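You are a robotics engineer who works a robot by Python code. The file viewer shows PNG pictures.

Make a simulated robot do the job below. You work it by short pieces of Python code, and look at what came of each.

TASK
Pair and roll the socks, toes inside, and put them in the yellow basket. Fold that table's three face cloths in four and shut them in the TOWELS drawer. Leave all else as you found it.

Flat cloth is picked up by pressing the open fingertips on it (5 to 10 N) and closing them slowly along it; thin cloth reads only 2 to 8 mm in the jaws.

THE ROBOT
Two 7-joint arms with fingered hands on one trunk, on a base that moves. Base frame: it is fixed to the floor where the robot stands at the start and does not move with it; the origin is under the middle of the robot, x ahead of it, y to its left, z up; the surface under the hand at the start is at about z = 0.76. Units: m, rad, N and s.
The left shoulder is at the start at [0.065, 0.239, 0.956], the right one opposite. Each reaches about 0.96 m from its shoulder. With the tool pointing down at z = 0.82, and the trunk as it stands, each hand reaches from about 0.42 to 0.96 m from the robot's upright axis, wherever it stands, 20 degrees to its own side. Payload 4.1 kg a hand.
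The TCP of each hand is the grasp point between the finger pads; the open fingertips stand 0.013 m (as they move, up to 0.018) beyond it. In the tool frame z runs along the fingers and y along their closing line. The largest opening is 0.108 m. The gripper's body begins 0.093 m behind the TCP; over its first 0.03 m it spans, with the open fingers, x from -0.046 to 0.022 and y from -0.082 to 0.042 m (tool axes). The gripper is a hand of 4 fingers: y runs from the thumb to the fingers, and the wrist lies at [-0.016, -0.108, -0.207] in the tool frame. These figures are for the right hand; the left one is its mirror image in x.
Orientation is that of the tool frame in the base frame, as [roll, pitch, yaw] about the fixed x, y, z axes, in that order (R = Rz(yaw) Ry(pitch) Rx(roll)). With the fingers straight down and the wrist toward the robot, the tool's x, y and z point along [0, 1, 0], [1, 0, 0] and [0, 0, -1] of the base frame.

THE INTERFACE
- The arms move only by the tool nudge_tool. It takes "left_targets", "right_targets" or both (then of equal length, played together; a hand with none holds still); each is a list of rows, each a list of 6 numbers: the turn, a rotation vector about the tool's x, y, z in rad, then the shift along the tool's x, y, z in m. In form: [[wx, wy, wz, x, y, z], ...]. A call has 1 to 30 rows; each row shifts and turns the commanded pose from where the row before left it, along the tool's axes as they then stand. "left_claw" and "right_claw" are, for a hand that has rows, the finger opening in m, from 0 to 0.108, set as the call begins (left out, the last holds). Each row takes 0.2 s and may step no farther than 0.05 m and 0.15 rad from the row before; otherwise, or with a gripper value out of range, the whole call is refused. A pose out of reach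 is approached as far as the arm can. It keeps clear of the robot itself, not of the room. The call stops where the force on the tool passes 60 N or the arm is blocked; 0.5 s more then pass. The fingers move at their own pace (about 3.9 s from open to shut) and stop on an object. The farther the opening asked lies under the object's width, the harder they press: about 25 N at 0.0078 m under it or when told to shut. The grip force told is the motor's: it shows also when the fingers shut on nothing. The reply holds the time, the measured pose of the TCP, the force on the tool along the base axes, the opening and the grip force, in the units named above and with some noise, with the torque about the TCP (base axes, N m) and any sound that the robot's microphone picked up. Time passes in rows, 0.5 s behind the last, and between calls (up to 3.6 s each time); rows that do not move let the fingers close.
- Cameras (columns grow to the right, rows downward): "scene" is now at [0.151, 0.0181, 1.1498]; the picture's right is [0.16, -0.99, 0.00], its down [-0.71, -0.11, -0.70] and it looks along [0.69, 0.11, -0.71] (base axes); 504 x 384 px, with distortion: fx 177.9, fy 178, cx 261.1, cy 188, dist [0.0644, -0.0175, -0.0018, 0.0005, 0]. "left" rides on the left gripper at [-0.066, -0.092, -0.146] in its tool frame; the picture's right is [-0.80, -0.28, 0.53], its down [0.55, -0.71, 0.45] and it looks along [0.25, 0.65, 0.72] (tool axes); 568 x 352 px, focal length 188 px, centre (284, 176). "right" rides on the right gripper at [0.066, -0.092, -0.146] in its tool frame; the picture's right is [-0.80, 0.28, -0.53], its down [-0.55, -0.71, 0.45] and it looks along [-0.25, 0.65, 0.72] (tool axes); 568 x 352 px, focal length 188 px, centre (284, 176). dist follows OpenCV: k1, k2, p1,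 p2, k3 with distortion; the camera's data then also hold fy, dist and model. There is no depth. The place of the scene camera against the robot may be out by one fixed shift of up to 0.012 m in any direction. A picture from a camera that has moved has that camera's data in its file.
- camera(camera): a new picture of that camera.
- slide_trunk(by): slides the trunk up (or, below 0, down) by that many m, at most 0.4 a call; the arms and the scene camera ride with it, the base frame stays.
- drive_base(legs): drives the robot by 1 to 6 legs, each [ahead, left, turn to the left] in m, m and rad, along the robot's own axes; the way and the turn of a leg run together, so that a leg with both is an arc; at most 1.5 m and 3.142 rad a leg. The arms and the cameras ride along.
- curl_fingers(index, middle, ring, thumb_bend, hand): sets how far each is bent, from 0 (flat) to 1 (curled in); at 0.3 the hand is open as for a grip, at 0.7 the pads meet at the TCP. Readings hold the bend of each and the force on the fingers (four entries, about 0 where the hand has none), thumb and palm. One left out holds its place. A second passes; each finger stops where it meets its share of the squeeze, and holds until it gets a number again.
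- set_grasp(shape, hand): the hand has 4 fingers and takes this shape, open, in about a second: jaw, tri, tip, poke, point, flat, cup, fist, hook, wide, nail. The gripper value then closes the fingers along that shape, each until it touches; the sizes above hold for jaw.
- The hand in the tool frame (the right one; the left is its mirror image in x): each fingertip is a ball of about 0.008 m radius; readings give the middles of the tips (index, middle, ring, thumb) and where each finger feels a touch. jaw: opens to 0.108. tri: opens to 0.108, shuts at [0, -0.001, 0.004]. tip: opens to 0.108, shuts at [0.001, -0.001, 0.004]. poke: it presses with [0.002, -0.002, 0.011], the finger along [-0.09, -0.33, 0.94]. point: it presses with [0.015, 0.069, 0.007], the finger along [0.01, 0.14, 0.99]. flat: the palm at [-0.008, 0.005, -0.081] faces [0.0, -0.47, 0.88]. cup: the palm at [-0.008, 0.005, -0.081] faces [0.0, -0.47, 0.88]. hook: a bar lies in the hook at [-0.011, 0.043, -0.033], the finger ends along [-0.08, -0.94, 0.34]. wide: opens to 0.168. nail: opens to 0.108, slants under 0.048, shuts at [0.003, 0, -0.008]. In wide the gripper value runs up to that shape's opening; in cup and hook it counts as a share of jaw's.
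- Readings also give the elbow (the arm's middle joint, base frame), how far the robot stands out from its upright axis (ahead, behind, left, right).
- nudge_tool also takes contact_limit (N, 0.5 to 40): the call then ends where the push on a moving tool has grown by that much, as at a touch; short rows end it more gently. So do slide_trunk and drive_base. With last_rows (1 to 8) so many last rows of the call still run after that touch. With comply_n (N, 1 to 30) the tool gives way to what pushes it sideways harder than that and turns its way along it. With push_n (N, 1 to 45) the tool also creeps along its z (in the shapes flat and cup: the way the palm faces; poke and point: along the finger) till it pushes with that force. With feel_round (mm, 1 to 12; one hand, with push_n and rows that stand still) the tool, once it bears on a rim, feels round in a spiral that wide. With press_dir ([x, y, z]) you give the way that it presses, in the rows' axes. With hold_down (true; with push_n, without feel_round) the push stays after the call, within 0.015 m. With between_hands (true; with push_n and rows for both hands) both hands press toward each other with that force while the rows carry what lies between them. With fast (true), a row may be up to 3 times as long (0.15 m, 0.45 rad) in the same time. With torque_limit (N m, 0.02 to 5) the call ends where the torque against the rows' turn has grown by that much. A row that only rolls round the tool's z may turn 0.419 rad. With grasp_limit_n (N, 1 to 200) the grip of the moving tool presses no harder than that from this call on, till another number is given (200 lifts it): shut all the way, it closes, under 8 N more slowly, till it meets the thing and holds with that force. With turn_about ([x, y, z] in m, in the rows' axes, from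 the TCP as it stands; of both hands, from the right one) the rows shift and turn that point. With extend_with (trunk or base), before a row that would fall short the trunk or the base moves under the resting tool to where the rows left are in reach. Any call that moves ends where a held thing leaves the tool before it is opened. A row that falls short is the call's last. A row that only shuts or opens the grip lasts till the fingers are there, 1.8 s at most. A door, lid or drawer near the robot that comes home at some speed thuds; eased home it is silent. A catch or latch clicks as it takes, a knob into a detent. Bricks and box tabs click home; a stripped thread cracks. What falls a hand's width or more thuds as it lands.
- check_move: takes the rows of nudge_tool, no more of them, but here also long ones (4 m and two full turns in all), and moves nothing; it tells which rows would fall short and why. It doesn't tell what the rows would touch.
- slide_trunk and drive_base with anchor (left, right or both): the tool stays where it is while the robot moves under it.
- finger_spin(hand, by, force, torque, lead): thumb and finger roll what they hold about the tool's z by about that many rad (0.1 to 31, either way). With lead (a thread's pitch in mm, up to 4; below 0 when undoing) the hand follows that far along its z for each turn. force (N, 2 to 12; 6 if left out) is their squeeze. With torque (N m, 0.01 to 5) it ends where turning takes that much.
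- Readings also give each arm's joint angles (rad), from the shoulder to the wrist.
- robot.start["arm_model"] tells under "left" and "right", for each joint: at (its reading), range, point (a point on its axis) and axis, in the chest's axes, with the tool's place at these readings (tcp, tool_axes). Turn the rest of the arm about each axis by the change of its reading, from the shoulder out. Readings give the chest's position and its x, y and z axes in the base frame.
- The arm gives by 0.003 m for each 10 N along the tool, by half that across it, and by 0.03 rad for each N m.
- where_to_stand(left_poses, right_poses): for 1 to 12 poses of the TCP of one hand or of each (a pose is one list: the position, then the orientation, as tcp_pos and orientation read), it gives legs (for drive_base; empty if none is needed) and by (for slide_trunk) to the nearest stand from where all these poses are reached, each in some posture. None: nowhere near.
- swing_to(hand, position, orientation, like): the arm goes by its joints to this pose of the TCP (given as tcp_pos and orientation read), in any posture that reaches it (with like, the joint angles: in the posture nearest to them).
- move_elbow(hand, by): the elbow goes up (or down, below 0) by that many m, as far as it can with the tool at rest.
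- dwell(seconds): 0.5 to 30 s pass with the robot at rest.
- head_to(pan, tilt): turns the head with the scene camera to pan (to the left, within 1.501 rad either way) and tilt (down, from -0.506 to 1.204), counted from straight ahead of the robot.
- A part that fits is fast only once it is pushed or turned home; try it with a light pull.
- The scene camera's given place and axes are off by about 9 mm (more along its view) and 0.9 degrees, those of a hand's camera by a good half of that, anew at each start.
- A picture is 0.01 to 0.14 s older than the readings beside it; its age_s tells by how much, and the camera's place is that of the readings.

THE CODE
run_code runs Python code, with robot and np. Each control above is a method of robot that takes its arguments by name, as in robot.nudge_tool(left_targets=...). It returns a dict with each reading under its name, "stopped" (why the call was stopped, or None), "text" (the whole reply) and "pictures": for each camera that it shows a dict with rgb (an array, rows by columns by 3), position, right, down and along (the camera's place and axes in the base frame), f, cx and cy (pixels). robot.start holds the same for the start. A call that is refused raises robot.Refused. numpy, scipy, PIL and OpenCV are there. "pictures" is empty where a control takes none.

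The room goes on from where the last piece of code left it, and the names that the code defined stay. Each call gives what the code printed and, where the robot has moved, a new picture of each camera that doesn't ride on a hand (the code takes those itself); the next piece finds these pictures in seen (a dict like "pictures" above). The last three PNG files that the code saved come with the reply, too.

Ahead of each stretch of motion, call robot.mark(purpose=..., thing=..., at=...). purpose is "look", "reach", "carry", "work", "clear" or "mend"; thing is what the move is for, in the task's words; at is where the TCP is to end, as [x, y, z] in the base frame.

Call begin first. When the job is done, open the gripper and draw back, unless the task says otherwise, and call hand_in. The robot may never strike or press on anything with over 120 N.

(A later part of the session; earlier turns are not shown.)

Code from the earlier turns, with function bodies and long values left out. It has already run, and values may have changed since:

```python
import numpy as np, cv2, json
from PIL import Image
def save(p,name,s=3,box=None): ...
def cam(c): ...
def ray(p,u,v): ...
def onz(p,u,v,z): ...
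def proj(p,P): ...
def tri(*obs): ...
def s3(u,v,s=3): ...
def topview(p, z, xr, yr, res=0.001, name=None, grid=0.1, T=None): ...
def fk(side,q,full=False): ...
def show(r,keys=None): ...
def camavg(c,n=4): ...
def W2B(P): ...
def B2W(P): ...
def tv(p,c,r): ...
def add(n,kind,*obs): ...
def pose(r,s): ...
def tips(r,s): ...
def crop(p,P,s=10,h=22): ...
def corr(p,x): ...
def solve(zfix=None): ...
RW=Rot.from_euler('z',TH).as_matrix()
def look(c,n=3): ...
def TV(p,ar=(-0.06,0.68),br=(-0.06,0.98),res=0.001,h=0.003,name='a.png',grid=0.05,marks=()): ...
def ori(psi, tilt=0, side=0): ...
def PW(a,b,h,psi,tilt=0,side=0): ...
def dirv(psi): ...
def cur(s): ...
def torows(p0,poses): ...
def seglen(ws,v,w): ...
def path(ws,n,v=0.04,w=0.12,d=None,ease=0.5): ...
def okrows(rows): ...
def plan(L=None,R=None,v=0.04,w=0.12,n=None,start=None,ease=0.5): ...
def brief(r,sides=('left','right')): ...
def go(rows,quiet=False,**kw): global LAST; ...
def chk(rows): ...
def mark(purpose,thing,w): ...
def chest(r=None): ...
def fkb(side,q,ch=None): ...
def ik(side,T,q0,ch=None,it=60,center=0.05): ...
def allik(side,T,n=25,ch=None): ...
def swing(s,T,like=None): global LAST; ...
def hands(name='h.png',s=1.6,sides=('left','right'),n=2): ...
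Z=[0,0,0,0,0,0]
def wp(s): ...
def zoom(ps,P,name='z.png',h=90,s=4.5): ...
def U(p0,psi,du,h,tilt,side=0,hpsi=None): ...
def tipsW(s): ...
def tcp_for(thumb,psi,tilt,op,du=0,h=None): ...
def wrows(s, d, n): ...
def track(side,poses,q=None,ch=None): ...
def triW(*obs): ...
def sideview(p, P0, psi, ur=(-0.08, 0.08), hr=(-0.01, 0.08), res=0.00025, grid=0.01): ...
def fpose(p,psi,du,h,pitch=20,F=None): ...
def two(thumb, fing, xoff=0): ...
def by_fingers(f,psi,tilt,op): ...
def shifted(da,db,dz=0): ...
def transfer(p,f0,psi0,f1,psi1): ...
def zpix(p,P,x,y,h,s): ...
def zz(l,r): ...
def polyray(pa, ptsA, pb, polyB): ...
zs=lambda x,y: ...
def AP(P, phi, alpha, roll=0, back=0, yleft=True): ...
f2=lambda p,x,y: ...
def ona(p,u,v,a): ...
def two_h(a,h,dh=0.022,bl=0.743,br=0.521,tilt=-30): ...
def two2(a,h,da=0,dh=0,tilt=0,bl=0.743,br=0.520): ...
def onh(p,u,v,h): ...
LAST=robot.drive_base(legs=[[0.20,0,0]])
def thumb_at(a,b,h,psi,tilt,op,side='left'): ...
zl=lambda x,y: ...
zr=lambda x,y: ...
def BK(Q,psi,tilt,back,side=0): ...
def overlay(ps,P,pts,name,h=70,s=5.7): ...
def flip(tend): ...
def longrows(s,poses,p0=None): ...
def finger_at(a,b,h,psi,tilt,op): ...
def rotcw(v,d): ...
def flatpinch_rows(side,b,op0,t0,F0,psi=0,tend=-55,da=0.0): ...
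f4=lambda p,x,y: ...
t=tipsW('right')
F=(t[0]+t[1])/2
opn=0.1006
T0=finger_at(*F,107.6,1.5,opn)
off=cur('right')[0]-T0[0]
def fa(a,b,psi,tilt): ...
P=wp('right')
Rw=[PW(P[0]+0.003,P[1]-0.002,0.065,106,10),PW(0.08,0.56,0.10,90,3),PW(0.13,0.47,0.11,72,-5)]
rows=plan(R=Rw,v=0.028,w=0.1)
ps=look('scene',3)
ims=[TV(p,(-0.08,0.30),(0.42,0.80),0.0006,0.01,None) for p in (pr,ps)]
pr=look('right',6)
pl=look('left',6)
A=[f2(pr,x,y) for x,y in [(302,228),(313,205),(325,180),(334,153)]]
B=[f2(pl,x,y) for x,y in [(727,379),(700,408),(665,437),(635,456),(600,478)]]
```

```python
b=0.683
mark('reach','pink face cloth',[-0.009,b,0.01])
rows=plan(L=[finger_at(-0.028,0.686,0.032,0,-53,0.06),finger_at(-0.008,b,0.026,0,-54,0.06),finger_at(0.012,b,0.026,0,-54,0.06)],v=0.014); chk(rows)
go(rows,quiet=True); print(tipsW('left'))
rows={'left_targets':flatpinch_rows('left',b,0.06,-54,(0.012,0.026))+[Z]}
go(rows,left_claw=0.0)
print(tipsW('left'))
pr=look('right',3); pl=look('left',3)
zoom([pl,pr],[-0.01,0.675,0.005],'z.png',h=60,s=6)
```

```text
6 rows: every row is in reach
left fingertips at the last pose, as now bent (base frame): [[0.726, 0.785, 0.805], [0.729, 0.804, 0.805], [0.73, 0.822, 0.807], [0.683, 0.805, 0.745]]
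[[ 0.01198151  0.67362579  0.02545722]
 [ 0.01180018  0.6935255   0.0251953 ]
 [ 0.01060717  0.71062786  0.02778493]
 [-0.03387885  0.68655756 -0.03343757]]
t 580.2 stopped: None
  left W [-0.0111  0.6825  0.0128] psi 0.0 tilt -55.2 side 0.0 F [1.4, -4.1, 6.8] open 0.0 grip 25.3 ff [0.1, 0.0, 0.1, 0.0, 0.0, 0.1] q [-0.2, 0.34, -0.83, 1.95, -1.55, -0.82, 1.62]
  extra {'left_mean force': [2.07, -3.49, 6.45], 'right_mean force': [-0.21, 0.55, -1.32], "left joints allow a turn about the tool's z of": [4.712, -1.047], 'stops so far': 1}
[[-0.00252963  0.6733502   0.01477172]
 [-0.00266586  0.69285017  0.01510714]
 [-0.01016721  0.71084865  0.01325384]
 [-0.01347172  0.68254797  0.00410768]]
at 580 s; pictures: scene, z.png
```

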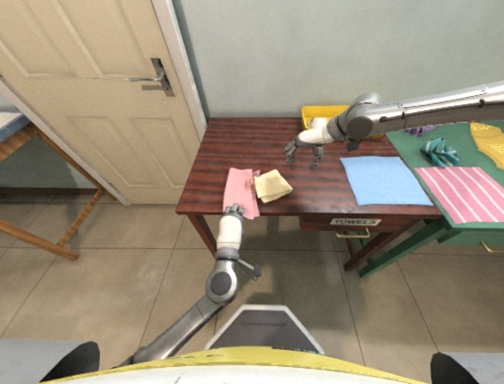

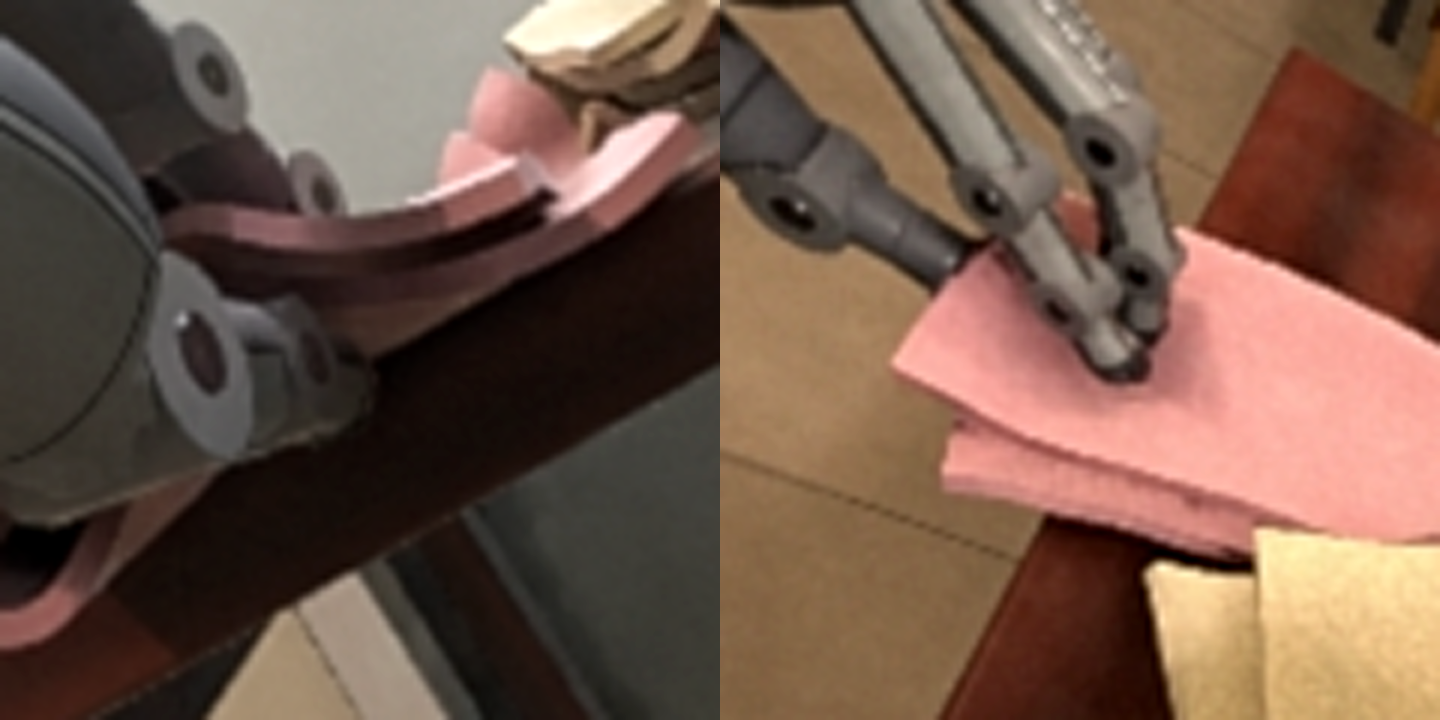

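```python
Lw=[PW(-0.008,0.683,0.04,0,-50),PW(0.02,0.684,0.075,0,-38),PW(0.068,0.686,0.093,-1,-20),PW(0.118,0.688,0.09,-2,0)]
rows=plan(L=Lw,v=0.014,w=0.07); chk(rows)
mark('work','pink face cloth',[0.118,0.688,0.09])
go(rows)
pr=look('right',3); pl=look('left',3); ps=look('scene',3)
save(pr,'r.png',5,(120,30,340,240)); save(pl,'l.png',2); save(ps,'s.png',6,(180,130,320,240))
```

```text
15 rows: every row is in reach
left fingertips at the last pose, as now bent (base frame): [[0.838, 0.77, 0.861], [0.842, 0.79, 0.862], [0.84, 0.808, 0.867], [0.825, 0.782, 0.864]]
t 584.4 stopped: None
  left W [0.1191 0.6892 0.0873] psi -2.0 tilt -0.1 side 0.0 F [0.0, -0.4, -0.8] open 0.0 grip 25.5 ff [0.0, 0.0, 0.0, 0.0, 0.0, 0.0] q [0.55, 0.22, -0.56, 2.06, 0.09, -1.86, 0.74]
  extra {"left joints allow a turn about the tool's z of": [4.363, -0.349], 'stops so far': 1}
at 584 s; pictures: scene, r.png, l.png, s.png
```

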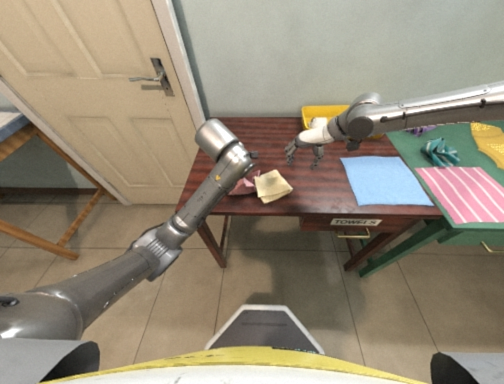

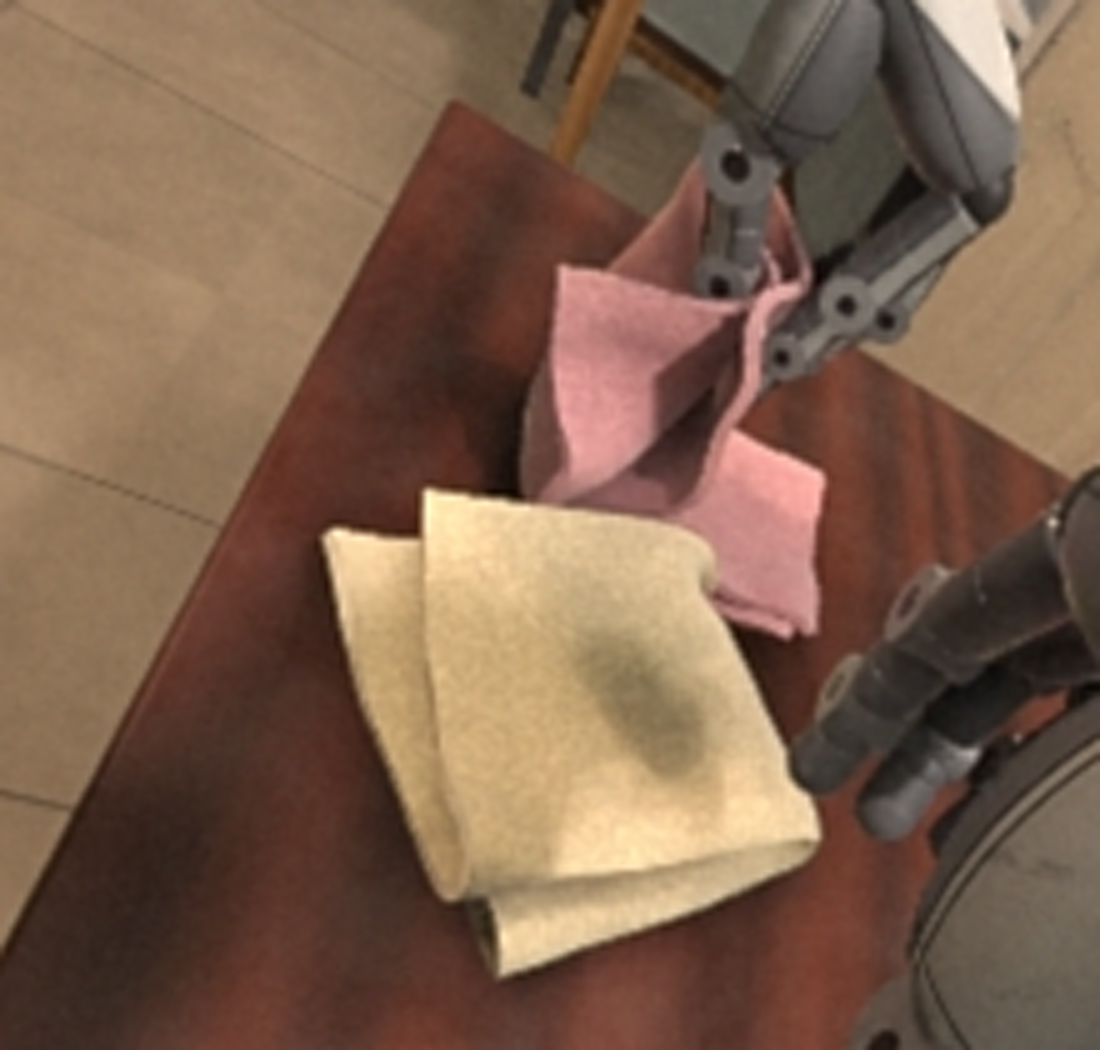

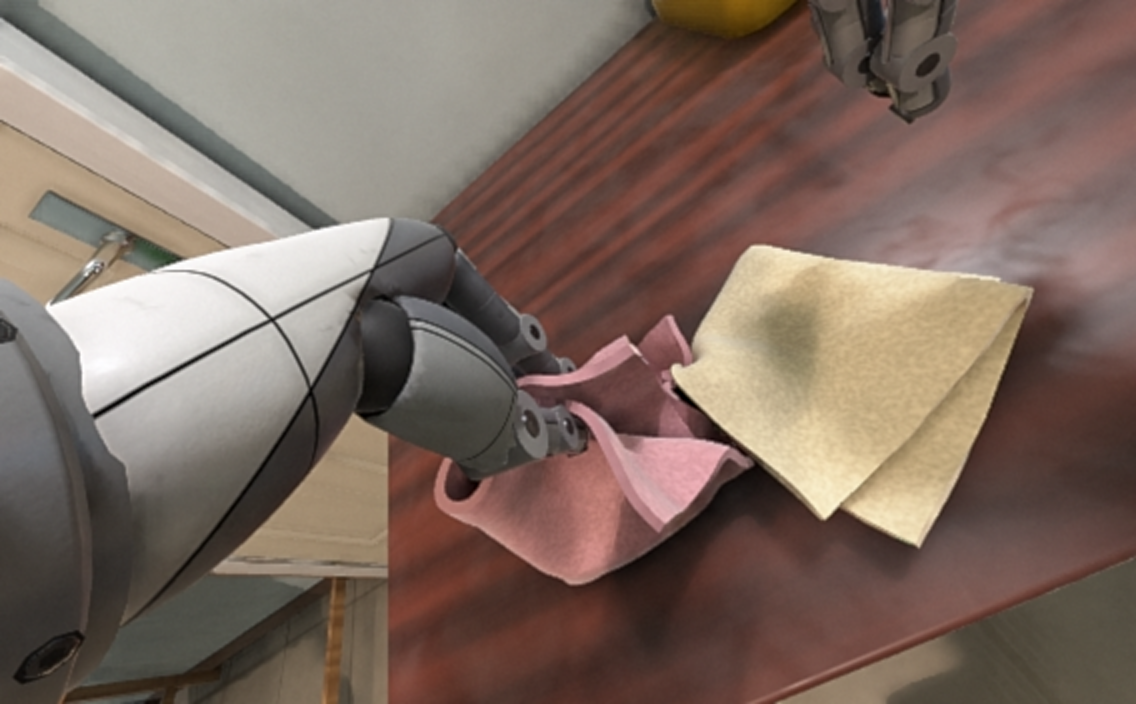

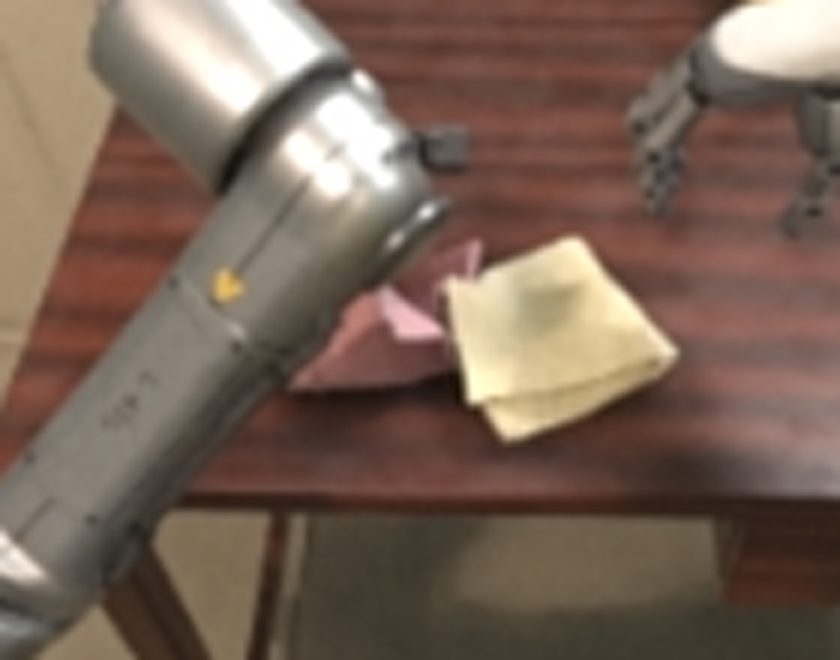

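```python
f5=lambda p,x,y:(p,120+(x+.5)/5-.5,30+(y+.5)/5-.5)
print('R far',onh(*f5(pr,823,476),0.015),'R top',onh(*f5(pr,816,632),0.01),'R bottom',triW(f5(pr,790,637),f2(pl,670,316)))
print('outer corner',triW(f5(pr,560,267),f2(pl,660,528)),'inner corner',triW(f5(pr,745,392),f2(pl,625,337)))
print('outer kink',triW(f5(pr,565,480),f2(pl,735,450)))
print('fold kink',onh(*f2(pl,577,583),0.01))
print('Y outer corner',triW(f5(pr,426,490),f2(pl,825,518)),'inner',triW(f5(pr,326,530),f2(pl,919,546)))
```

```text
R far [0.1995 0.7494 0.015 ] R top [0.1972 0.6542 0.01  ] R bottom (array([0.1701, 0.6185, 0.0363]), [0.0013, 0.0013])
outer corner (array([0.0571, 0.6673, 0.0902]), [0.0012, 0.0012]) inner corner (array([0.1179, 0.6407, 0.1029]), [0.0056, 0.0056])
outer kink (array([0.0805, 0.6327, 0.0465]), [0.0011, 0.0011])
fold kink [0.0738 0.7478 0.01  ]
Y outer corner (array([0.045 , 0.6196, 0.0317]), [0.0011, 0.0011]) inner (array([0.0249, 0.5985, 0.0224]), [0.0013, 0.0013])
at 584 s; pictures: none, as the robot has not moved
```

```python
Lw=[PW(0.147,0.690,0.075,-2,20),PW(0.165,0.691,0.055,-2,35),PW(0.172,0.692,0.042,-2,45)]
rows=plan(L=Lw,v=0.010,w=0.07); chk(rows)
mark('work','pink face cloth',[0.172,0.692,0.042])
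go(rows)
pr=look('right',3); pl=look('left',3); ps=look('scene',3)
save(pr,'r.png',5,(120,30,340,240)); save(pl,'l.png',2); save(ps,'s.png',6,(180,130,320,240))
```

```text
12 rows: every row is in reach
left fingertips at the last pose, as now bent (base frame): [[0.884, 0.765, 0.814], [0.888, 0.786, 0.814], [0.892, 0.803, 0.821], [0.877, 0.776, 0.825]]
t 587.3 stopped: None
  left W [0.172  0.6914 0.0423] psi -2.1 tilt 45.3 side -0.2 F [-1.3, 0.7, -1.0] open 0.0 grip 25.3 ff [0.1, 0.0, 0.0, 0.0, 0.0, 0.0] q [1.02, 0.33, -0.69, 1.24, 1.0, -1.92, 0.8]
  extra {"left joints allow a turn about the tool's z of": [1.222, -1.222], 'stops so far': 1}
at 587 s; pictures: scene, r.png, l.png, s.png
```

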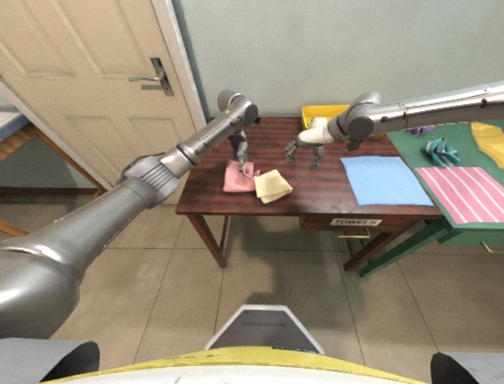

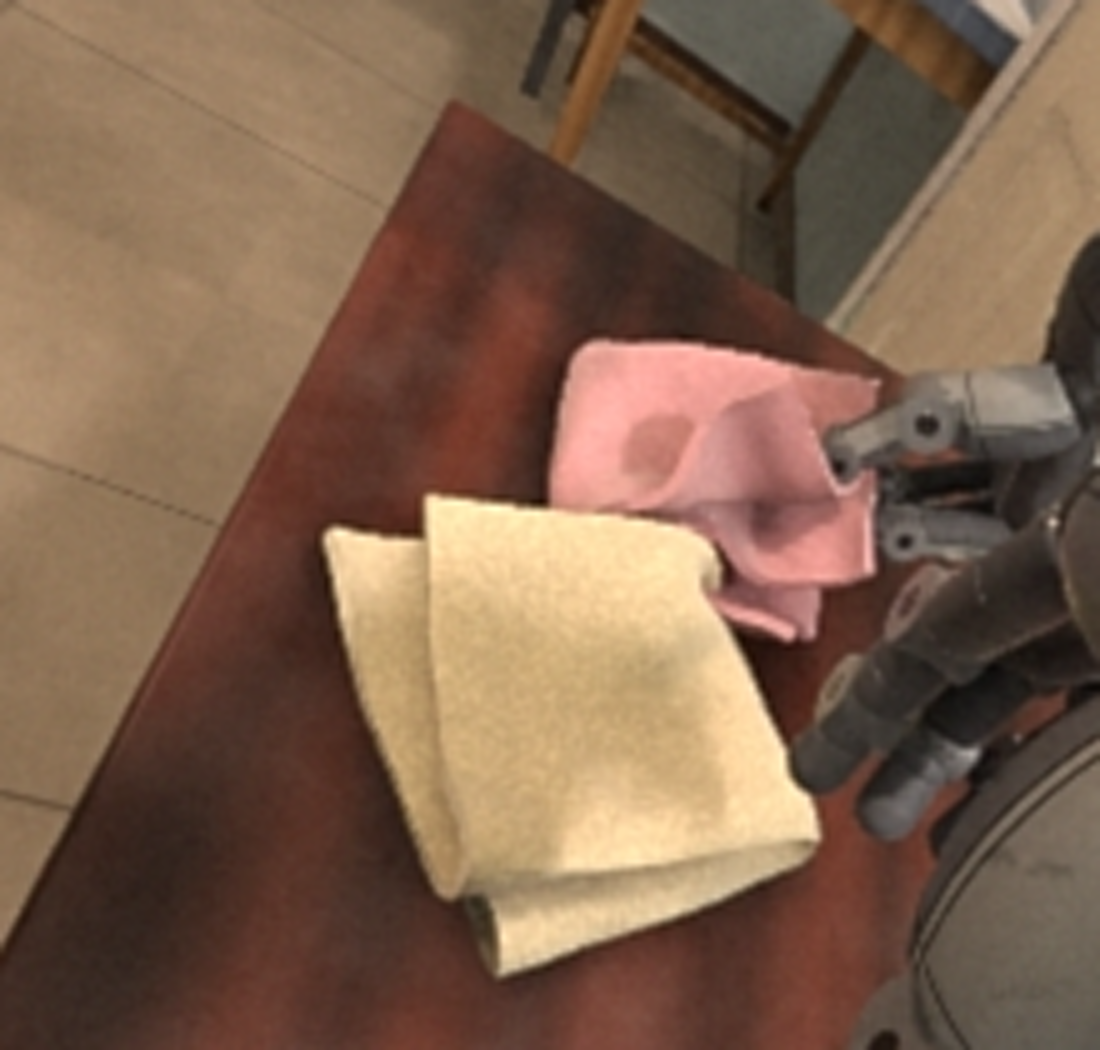

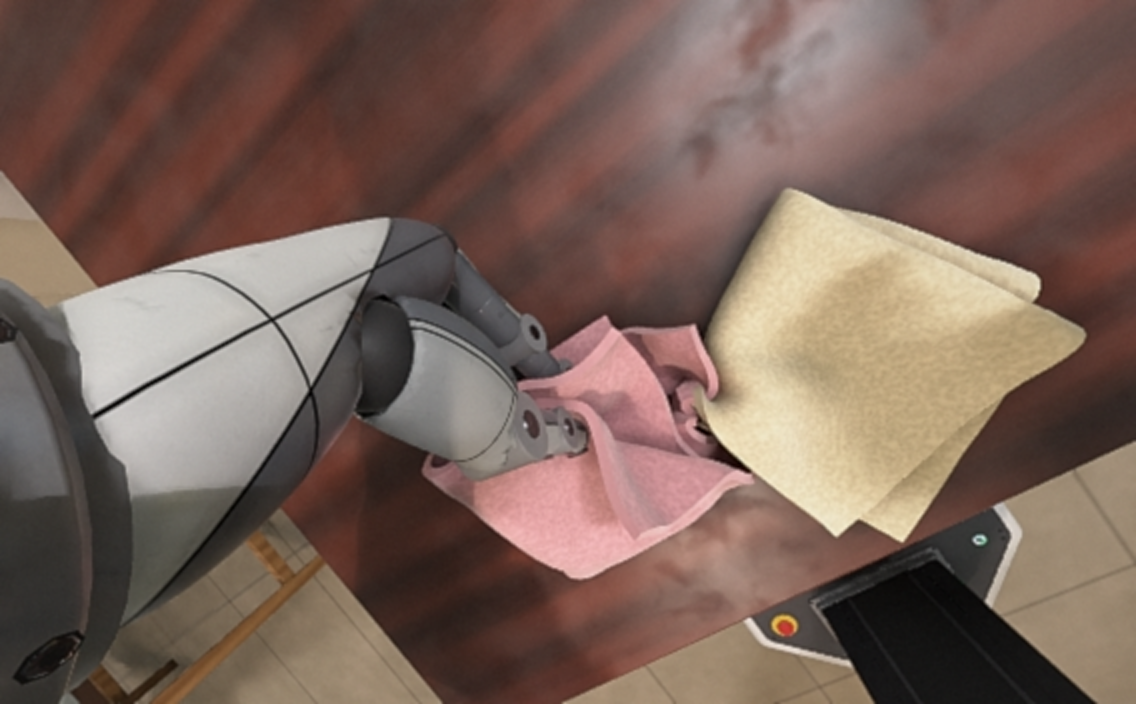

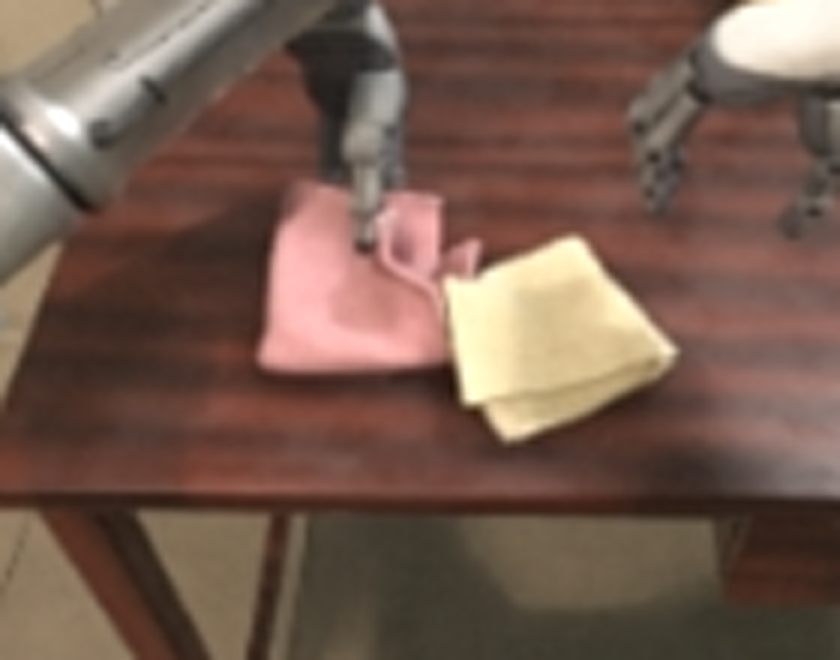

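```python
print('outer corner',triW(f5(pr,792,380),f2(pl,637,537)))
print('inner corner',triW(f5(pr,873,575),f2(pl,605,316)))
print('held fold corner',triW(f5(pr,880,380),f2(pl,425,468)))
print('outer edge base',triW(f5(pr,640,505),f2(pl,750,478)))
print('fold kink',triW(f5(pr,590,342),f2(pl,580,578)))
print(tipsW('left'))
```

```text
outer corner (array([0.1351, 0.6754, 0.0911]), [0.0005, 0.0005])
inner corner (array([0.1963, 0.6459, 0.0534]), [0.0027, 0.0027])
held fold corner (array([0.1917, 0.7424, 0.0714]), [0.0026, 0.0026])
outer edge base (array([0.1049, 0.6375, 0.0455]), [0.0003, 0.0003])
fold kink (array([0.0838, 0.7515, 0.0175]), [0.0013, 0.0013])
[[0.17211051 0.68112306 0.03463093]
 [0.17245418 0.70173156 0.03638917]
 [0.17347373 0.71902796 0.04190416]
 [0.16189536 0.6903505  0.04596429]]
at 587 s; pictures: none, as the robot has not moved
```

```python
mark('clear','pink face cloth',[0.225,0.66,0.07])
rows=plan(L=[PW(0.182,0.689,0.046,-2,45)],n=4,ease=0); rows['left_targets']=[Z]*2+rows['left_targets']
go(rows,left_claw=0.03)
pr=look('right',3); pl=look('left',3)
save(pr,'r.png',5,(120,30,340,240)); save(pl,'l.png',2)
```

```text
t 589.9 stopped: None
  left W [0.1816 0.6897 0.0454] psi -2.2 tilt 44.8 side 0.4 F [-1.9, 0.7, -1.1] open 0.0316 grip 0.1 ff [0.0, 0.0, 0.0, 0.0, 0.1, 0.0] q [1.09, 0.38, -0.82, 1.21, 1.12, -1.83, 0.83]
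  extra {"left joints allow a turn about the tool's z of": [1.222, -1.047], 'stops so far': 1}
at 590 s; pictures: scene, r.png, l.png
```

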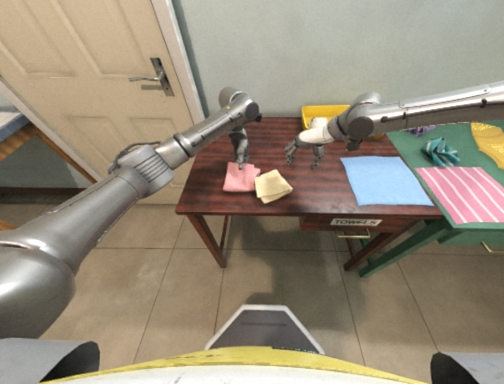

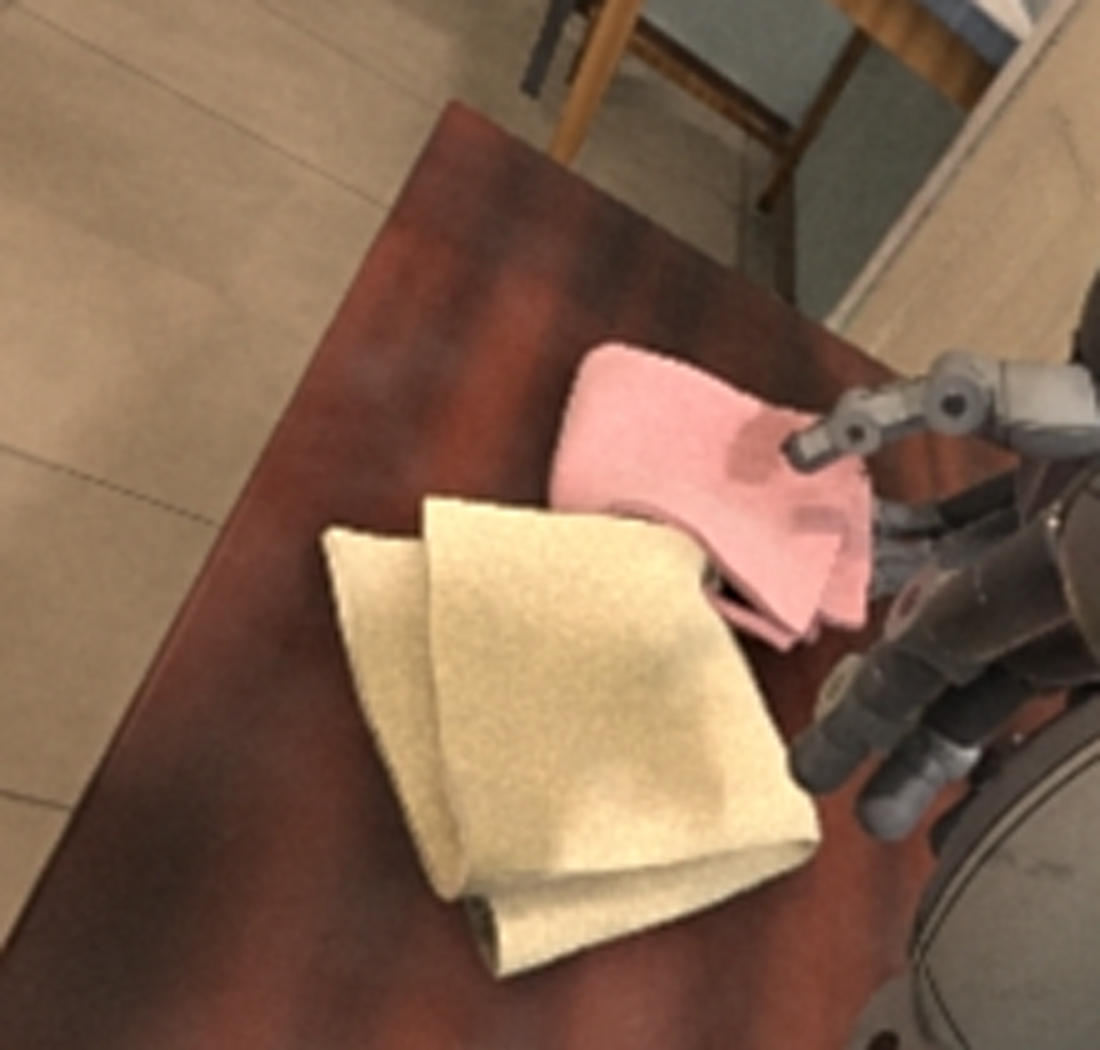

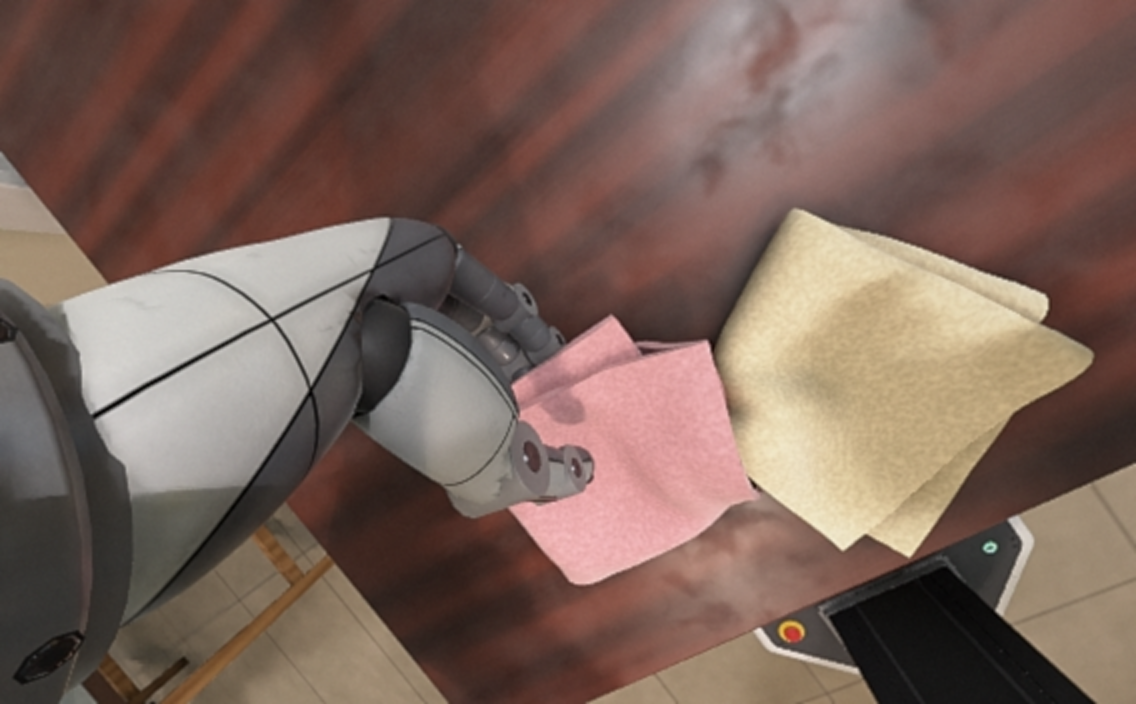

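```python
Lw=[PW(0.20,0.689,0.044,-2,43),PW(0.222,0.689,0.046,-2,37),PW(0.235,0.692,0.075,-2,24),PW(0.21,0.71,0.12,-2,8)]
rows=plan(L=Lw,v=0.012,w=0.08,ease=0.3); chk(rows)
go(rows)
pr=look('right',5); pl=look('left',5); ps=look('scene',4)
save(pr,'r.png',5,(120,30,340,240)); save(pl,'l.png',2)
ims=[TV(p,(-0.02,0.26),(0.47,0.79),0.0006,0.022,None) for p in (pl,pr,ps)]
Image.fromarray(np.hstack(ims)).save('a.png')
```

```text
11 rows: every row is in reach
left fingertips at the last pose, as now bent (base frame): [[0.947, 0.774, 0.892], [0.951, 0.793, 0.892], [0.955, 0.81, 0.896], [0.903, 0.793, 0.9]]
t 592.5 stopped: None
  left W [0.2095 0.7102 0.121 ] psi -1.9 tilt 7.9 side -0.4 F [-0.4, -0.7, -1.2] open 0.0316 grip 0.0 ff [0.1, 0.0, 0.0, 0.0, 0.0, 0.0] q [0.96, 0.6, -0.81, 1.8, 0.7, -1.64, 1.04]
  extra {"left joints allow a turn about the tool's z of": [2.443, -2.269], 'stops so far': 1}
at 593 s; pictures: scene, r.png, l.png, a.png
```

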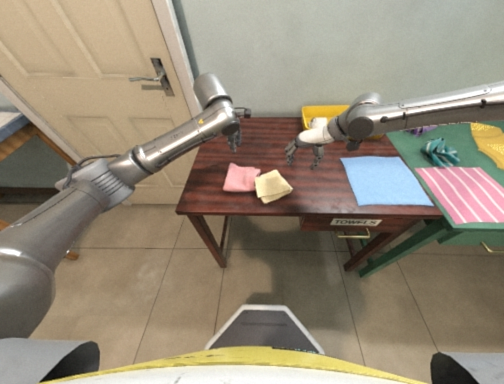

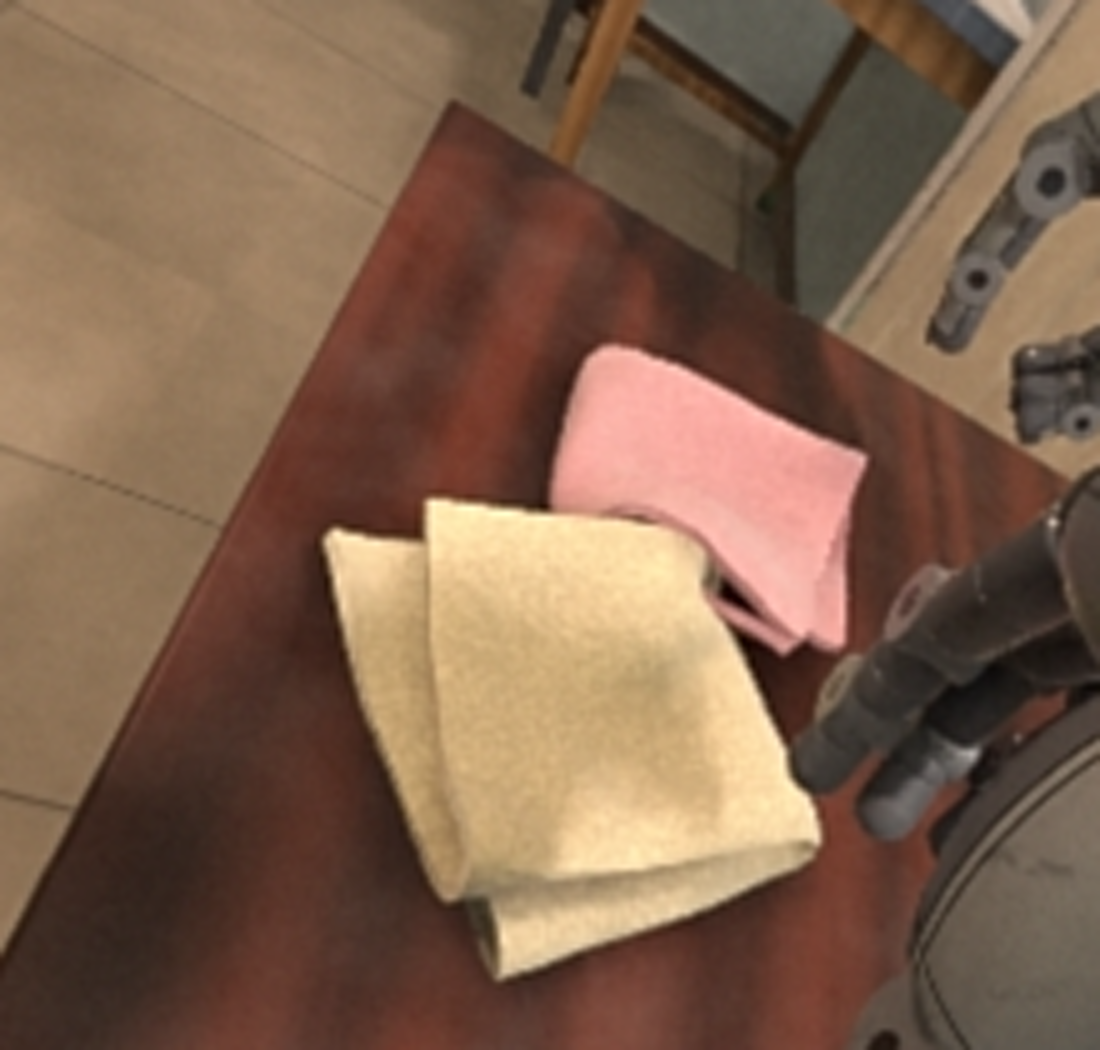

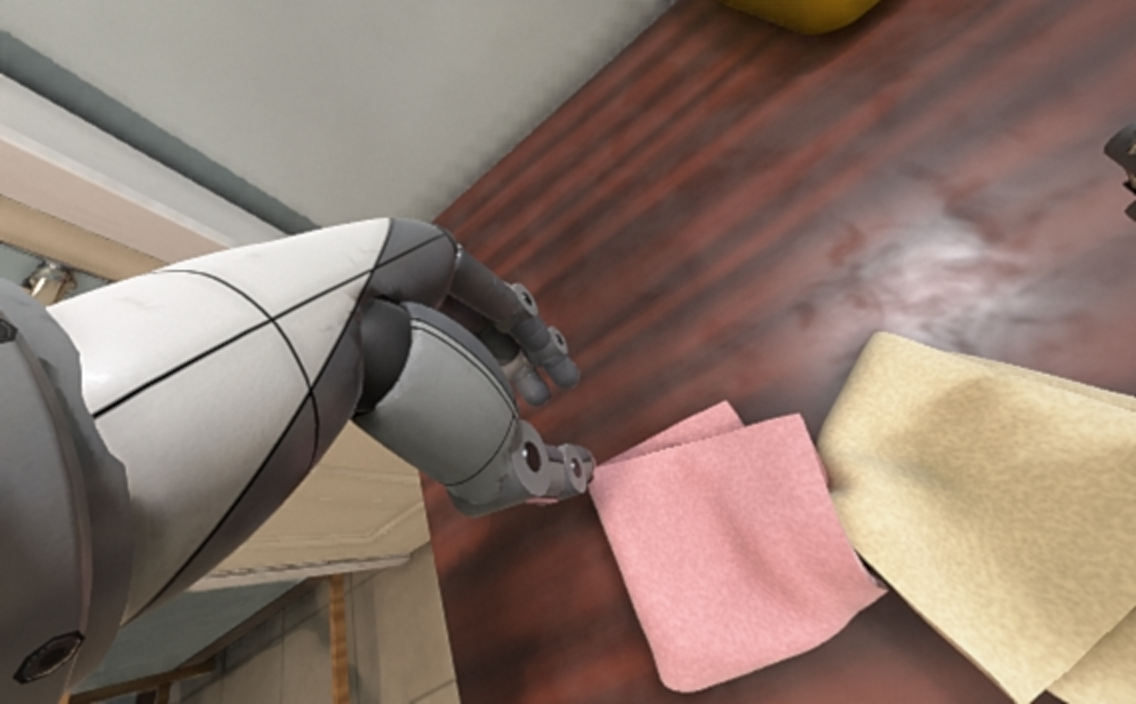

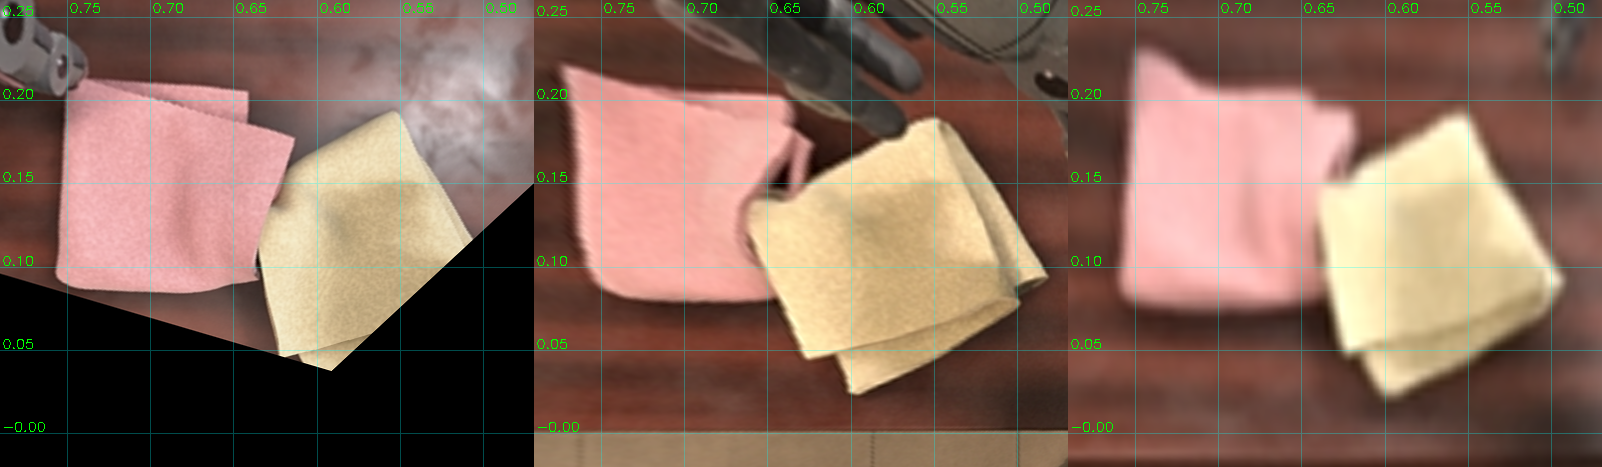

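```python
c,A=chest(); print(B2W(c),np.degrees(np.arctan2(*(RW.T@A[:,0])[[1,0]])))
im=TV(ps,(-0.25,0.45),(-0.35,0.55),0.001,0.003,'a.png')
print({k:v for k,v in LAST.items() if 'stands' in k or 'out' in k})
print([k for k in LAST.keys()])
print(B2W(LAST['right_elbow']),B2W(LAST['left_elbow']))
```

```text
[-0.47585718  0.59762768  0.3772    ] -0.06016268892235826
{"left joints allow a turn about the tool's z of": [2.443, -2.269], 'stands out': [0.76, 0.29, 0.46, 0.57]}
['stopped', 'text', 'time_s', 'left_tcp_pos', 'left_orientation', 'left_wrist_force', 'left_torque', 'left_opening', 'left_grasp_force', 'left_shape', 'left_bend', 'left_finger forces', 'left_fingertips', 'left_joint angles', 'left_elbow', 'right_tcp_pos', 'right_orientation', 'right_wrist_force', 'right_torque', 'right_opening', 'right_grasp_force', 'right_shape', 'right_bend', 'right_finger forces', 'right_fingertips', 'right_joint angles', 'right_elbow', "left joints allow a turn about the tool's z of", 'trunk travel left (down, up)', 'robot x, y, heading', 'stands out', 'chest position', 'chest axes', 'head pan, tilt', 'stops so far', 'pictures']
[-0.10541756  0.11026848  0.447     ] [-0.07597777  0.97974149  0.225     ]
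at 593 s; pictures: a.png
```

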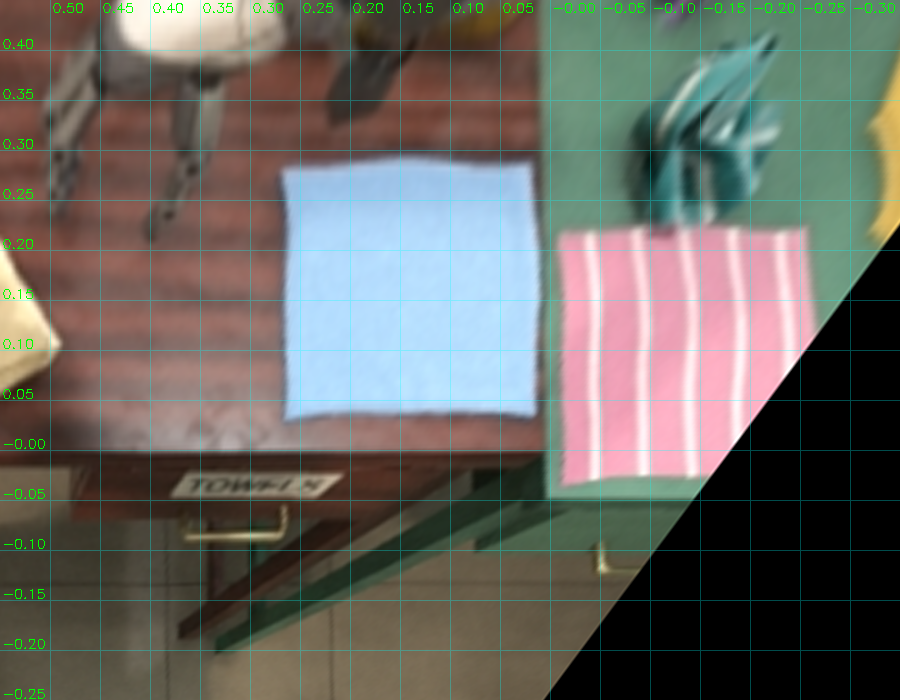

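```python
mark('reach','blue face cloth',[0.072,0.235,0.02])
LAST=robot.drive_base(legs=[[0.0,-0.375,0.0]]); brief(LAST)
c,A=chest(); print(B2W(c),np.degrees(np.arctan2(*(RW.T@A[:,0])[[1,0]])))
pr=look('right',3); pl=look('left',3); ps=look('scene',4)
ims=[TV(p,(-0.08,0.34),(-0.06,0.40),0.0008,0.003,None) for p in (pl,pr,ps)]
Image.fromarray(np.hstack(ims)).save('a.png'); save(ps,'s.png',2)
```

```text
t 595.3 stopped: None
  left W [0.2093 0.3359 0.1205] psi -1.9 tilt 8.2 side -0.4 F [0.5, -0.4, -0.5] open 0.0316 grip 0.1 ff [0.0, 0.1, 0.0, 0.0, 0.0, 0.0] q [0.96, 0.6, -0.81, 1.8, 0.71, -1.64, 1.04]
  right W [0.1282 0.0962 0.1088] psi 72.3 tilt -4.2 side 0.0 F [-2.0, -0.3, -1.6] open 0.0606 grip 0.1 ff [0.0, 0.0, 0.0, 0.0, 0.0, 0.0] q [1.49, 1.12, -1.67, 2.0, 1.7, -0.46, -0.2]
  extra {'stops so far': 1}
[-0.47582695  0.22320871  0.3772    ] -0.08936341610242181
at 595 s; pictures: scene, a.png, s.png
```

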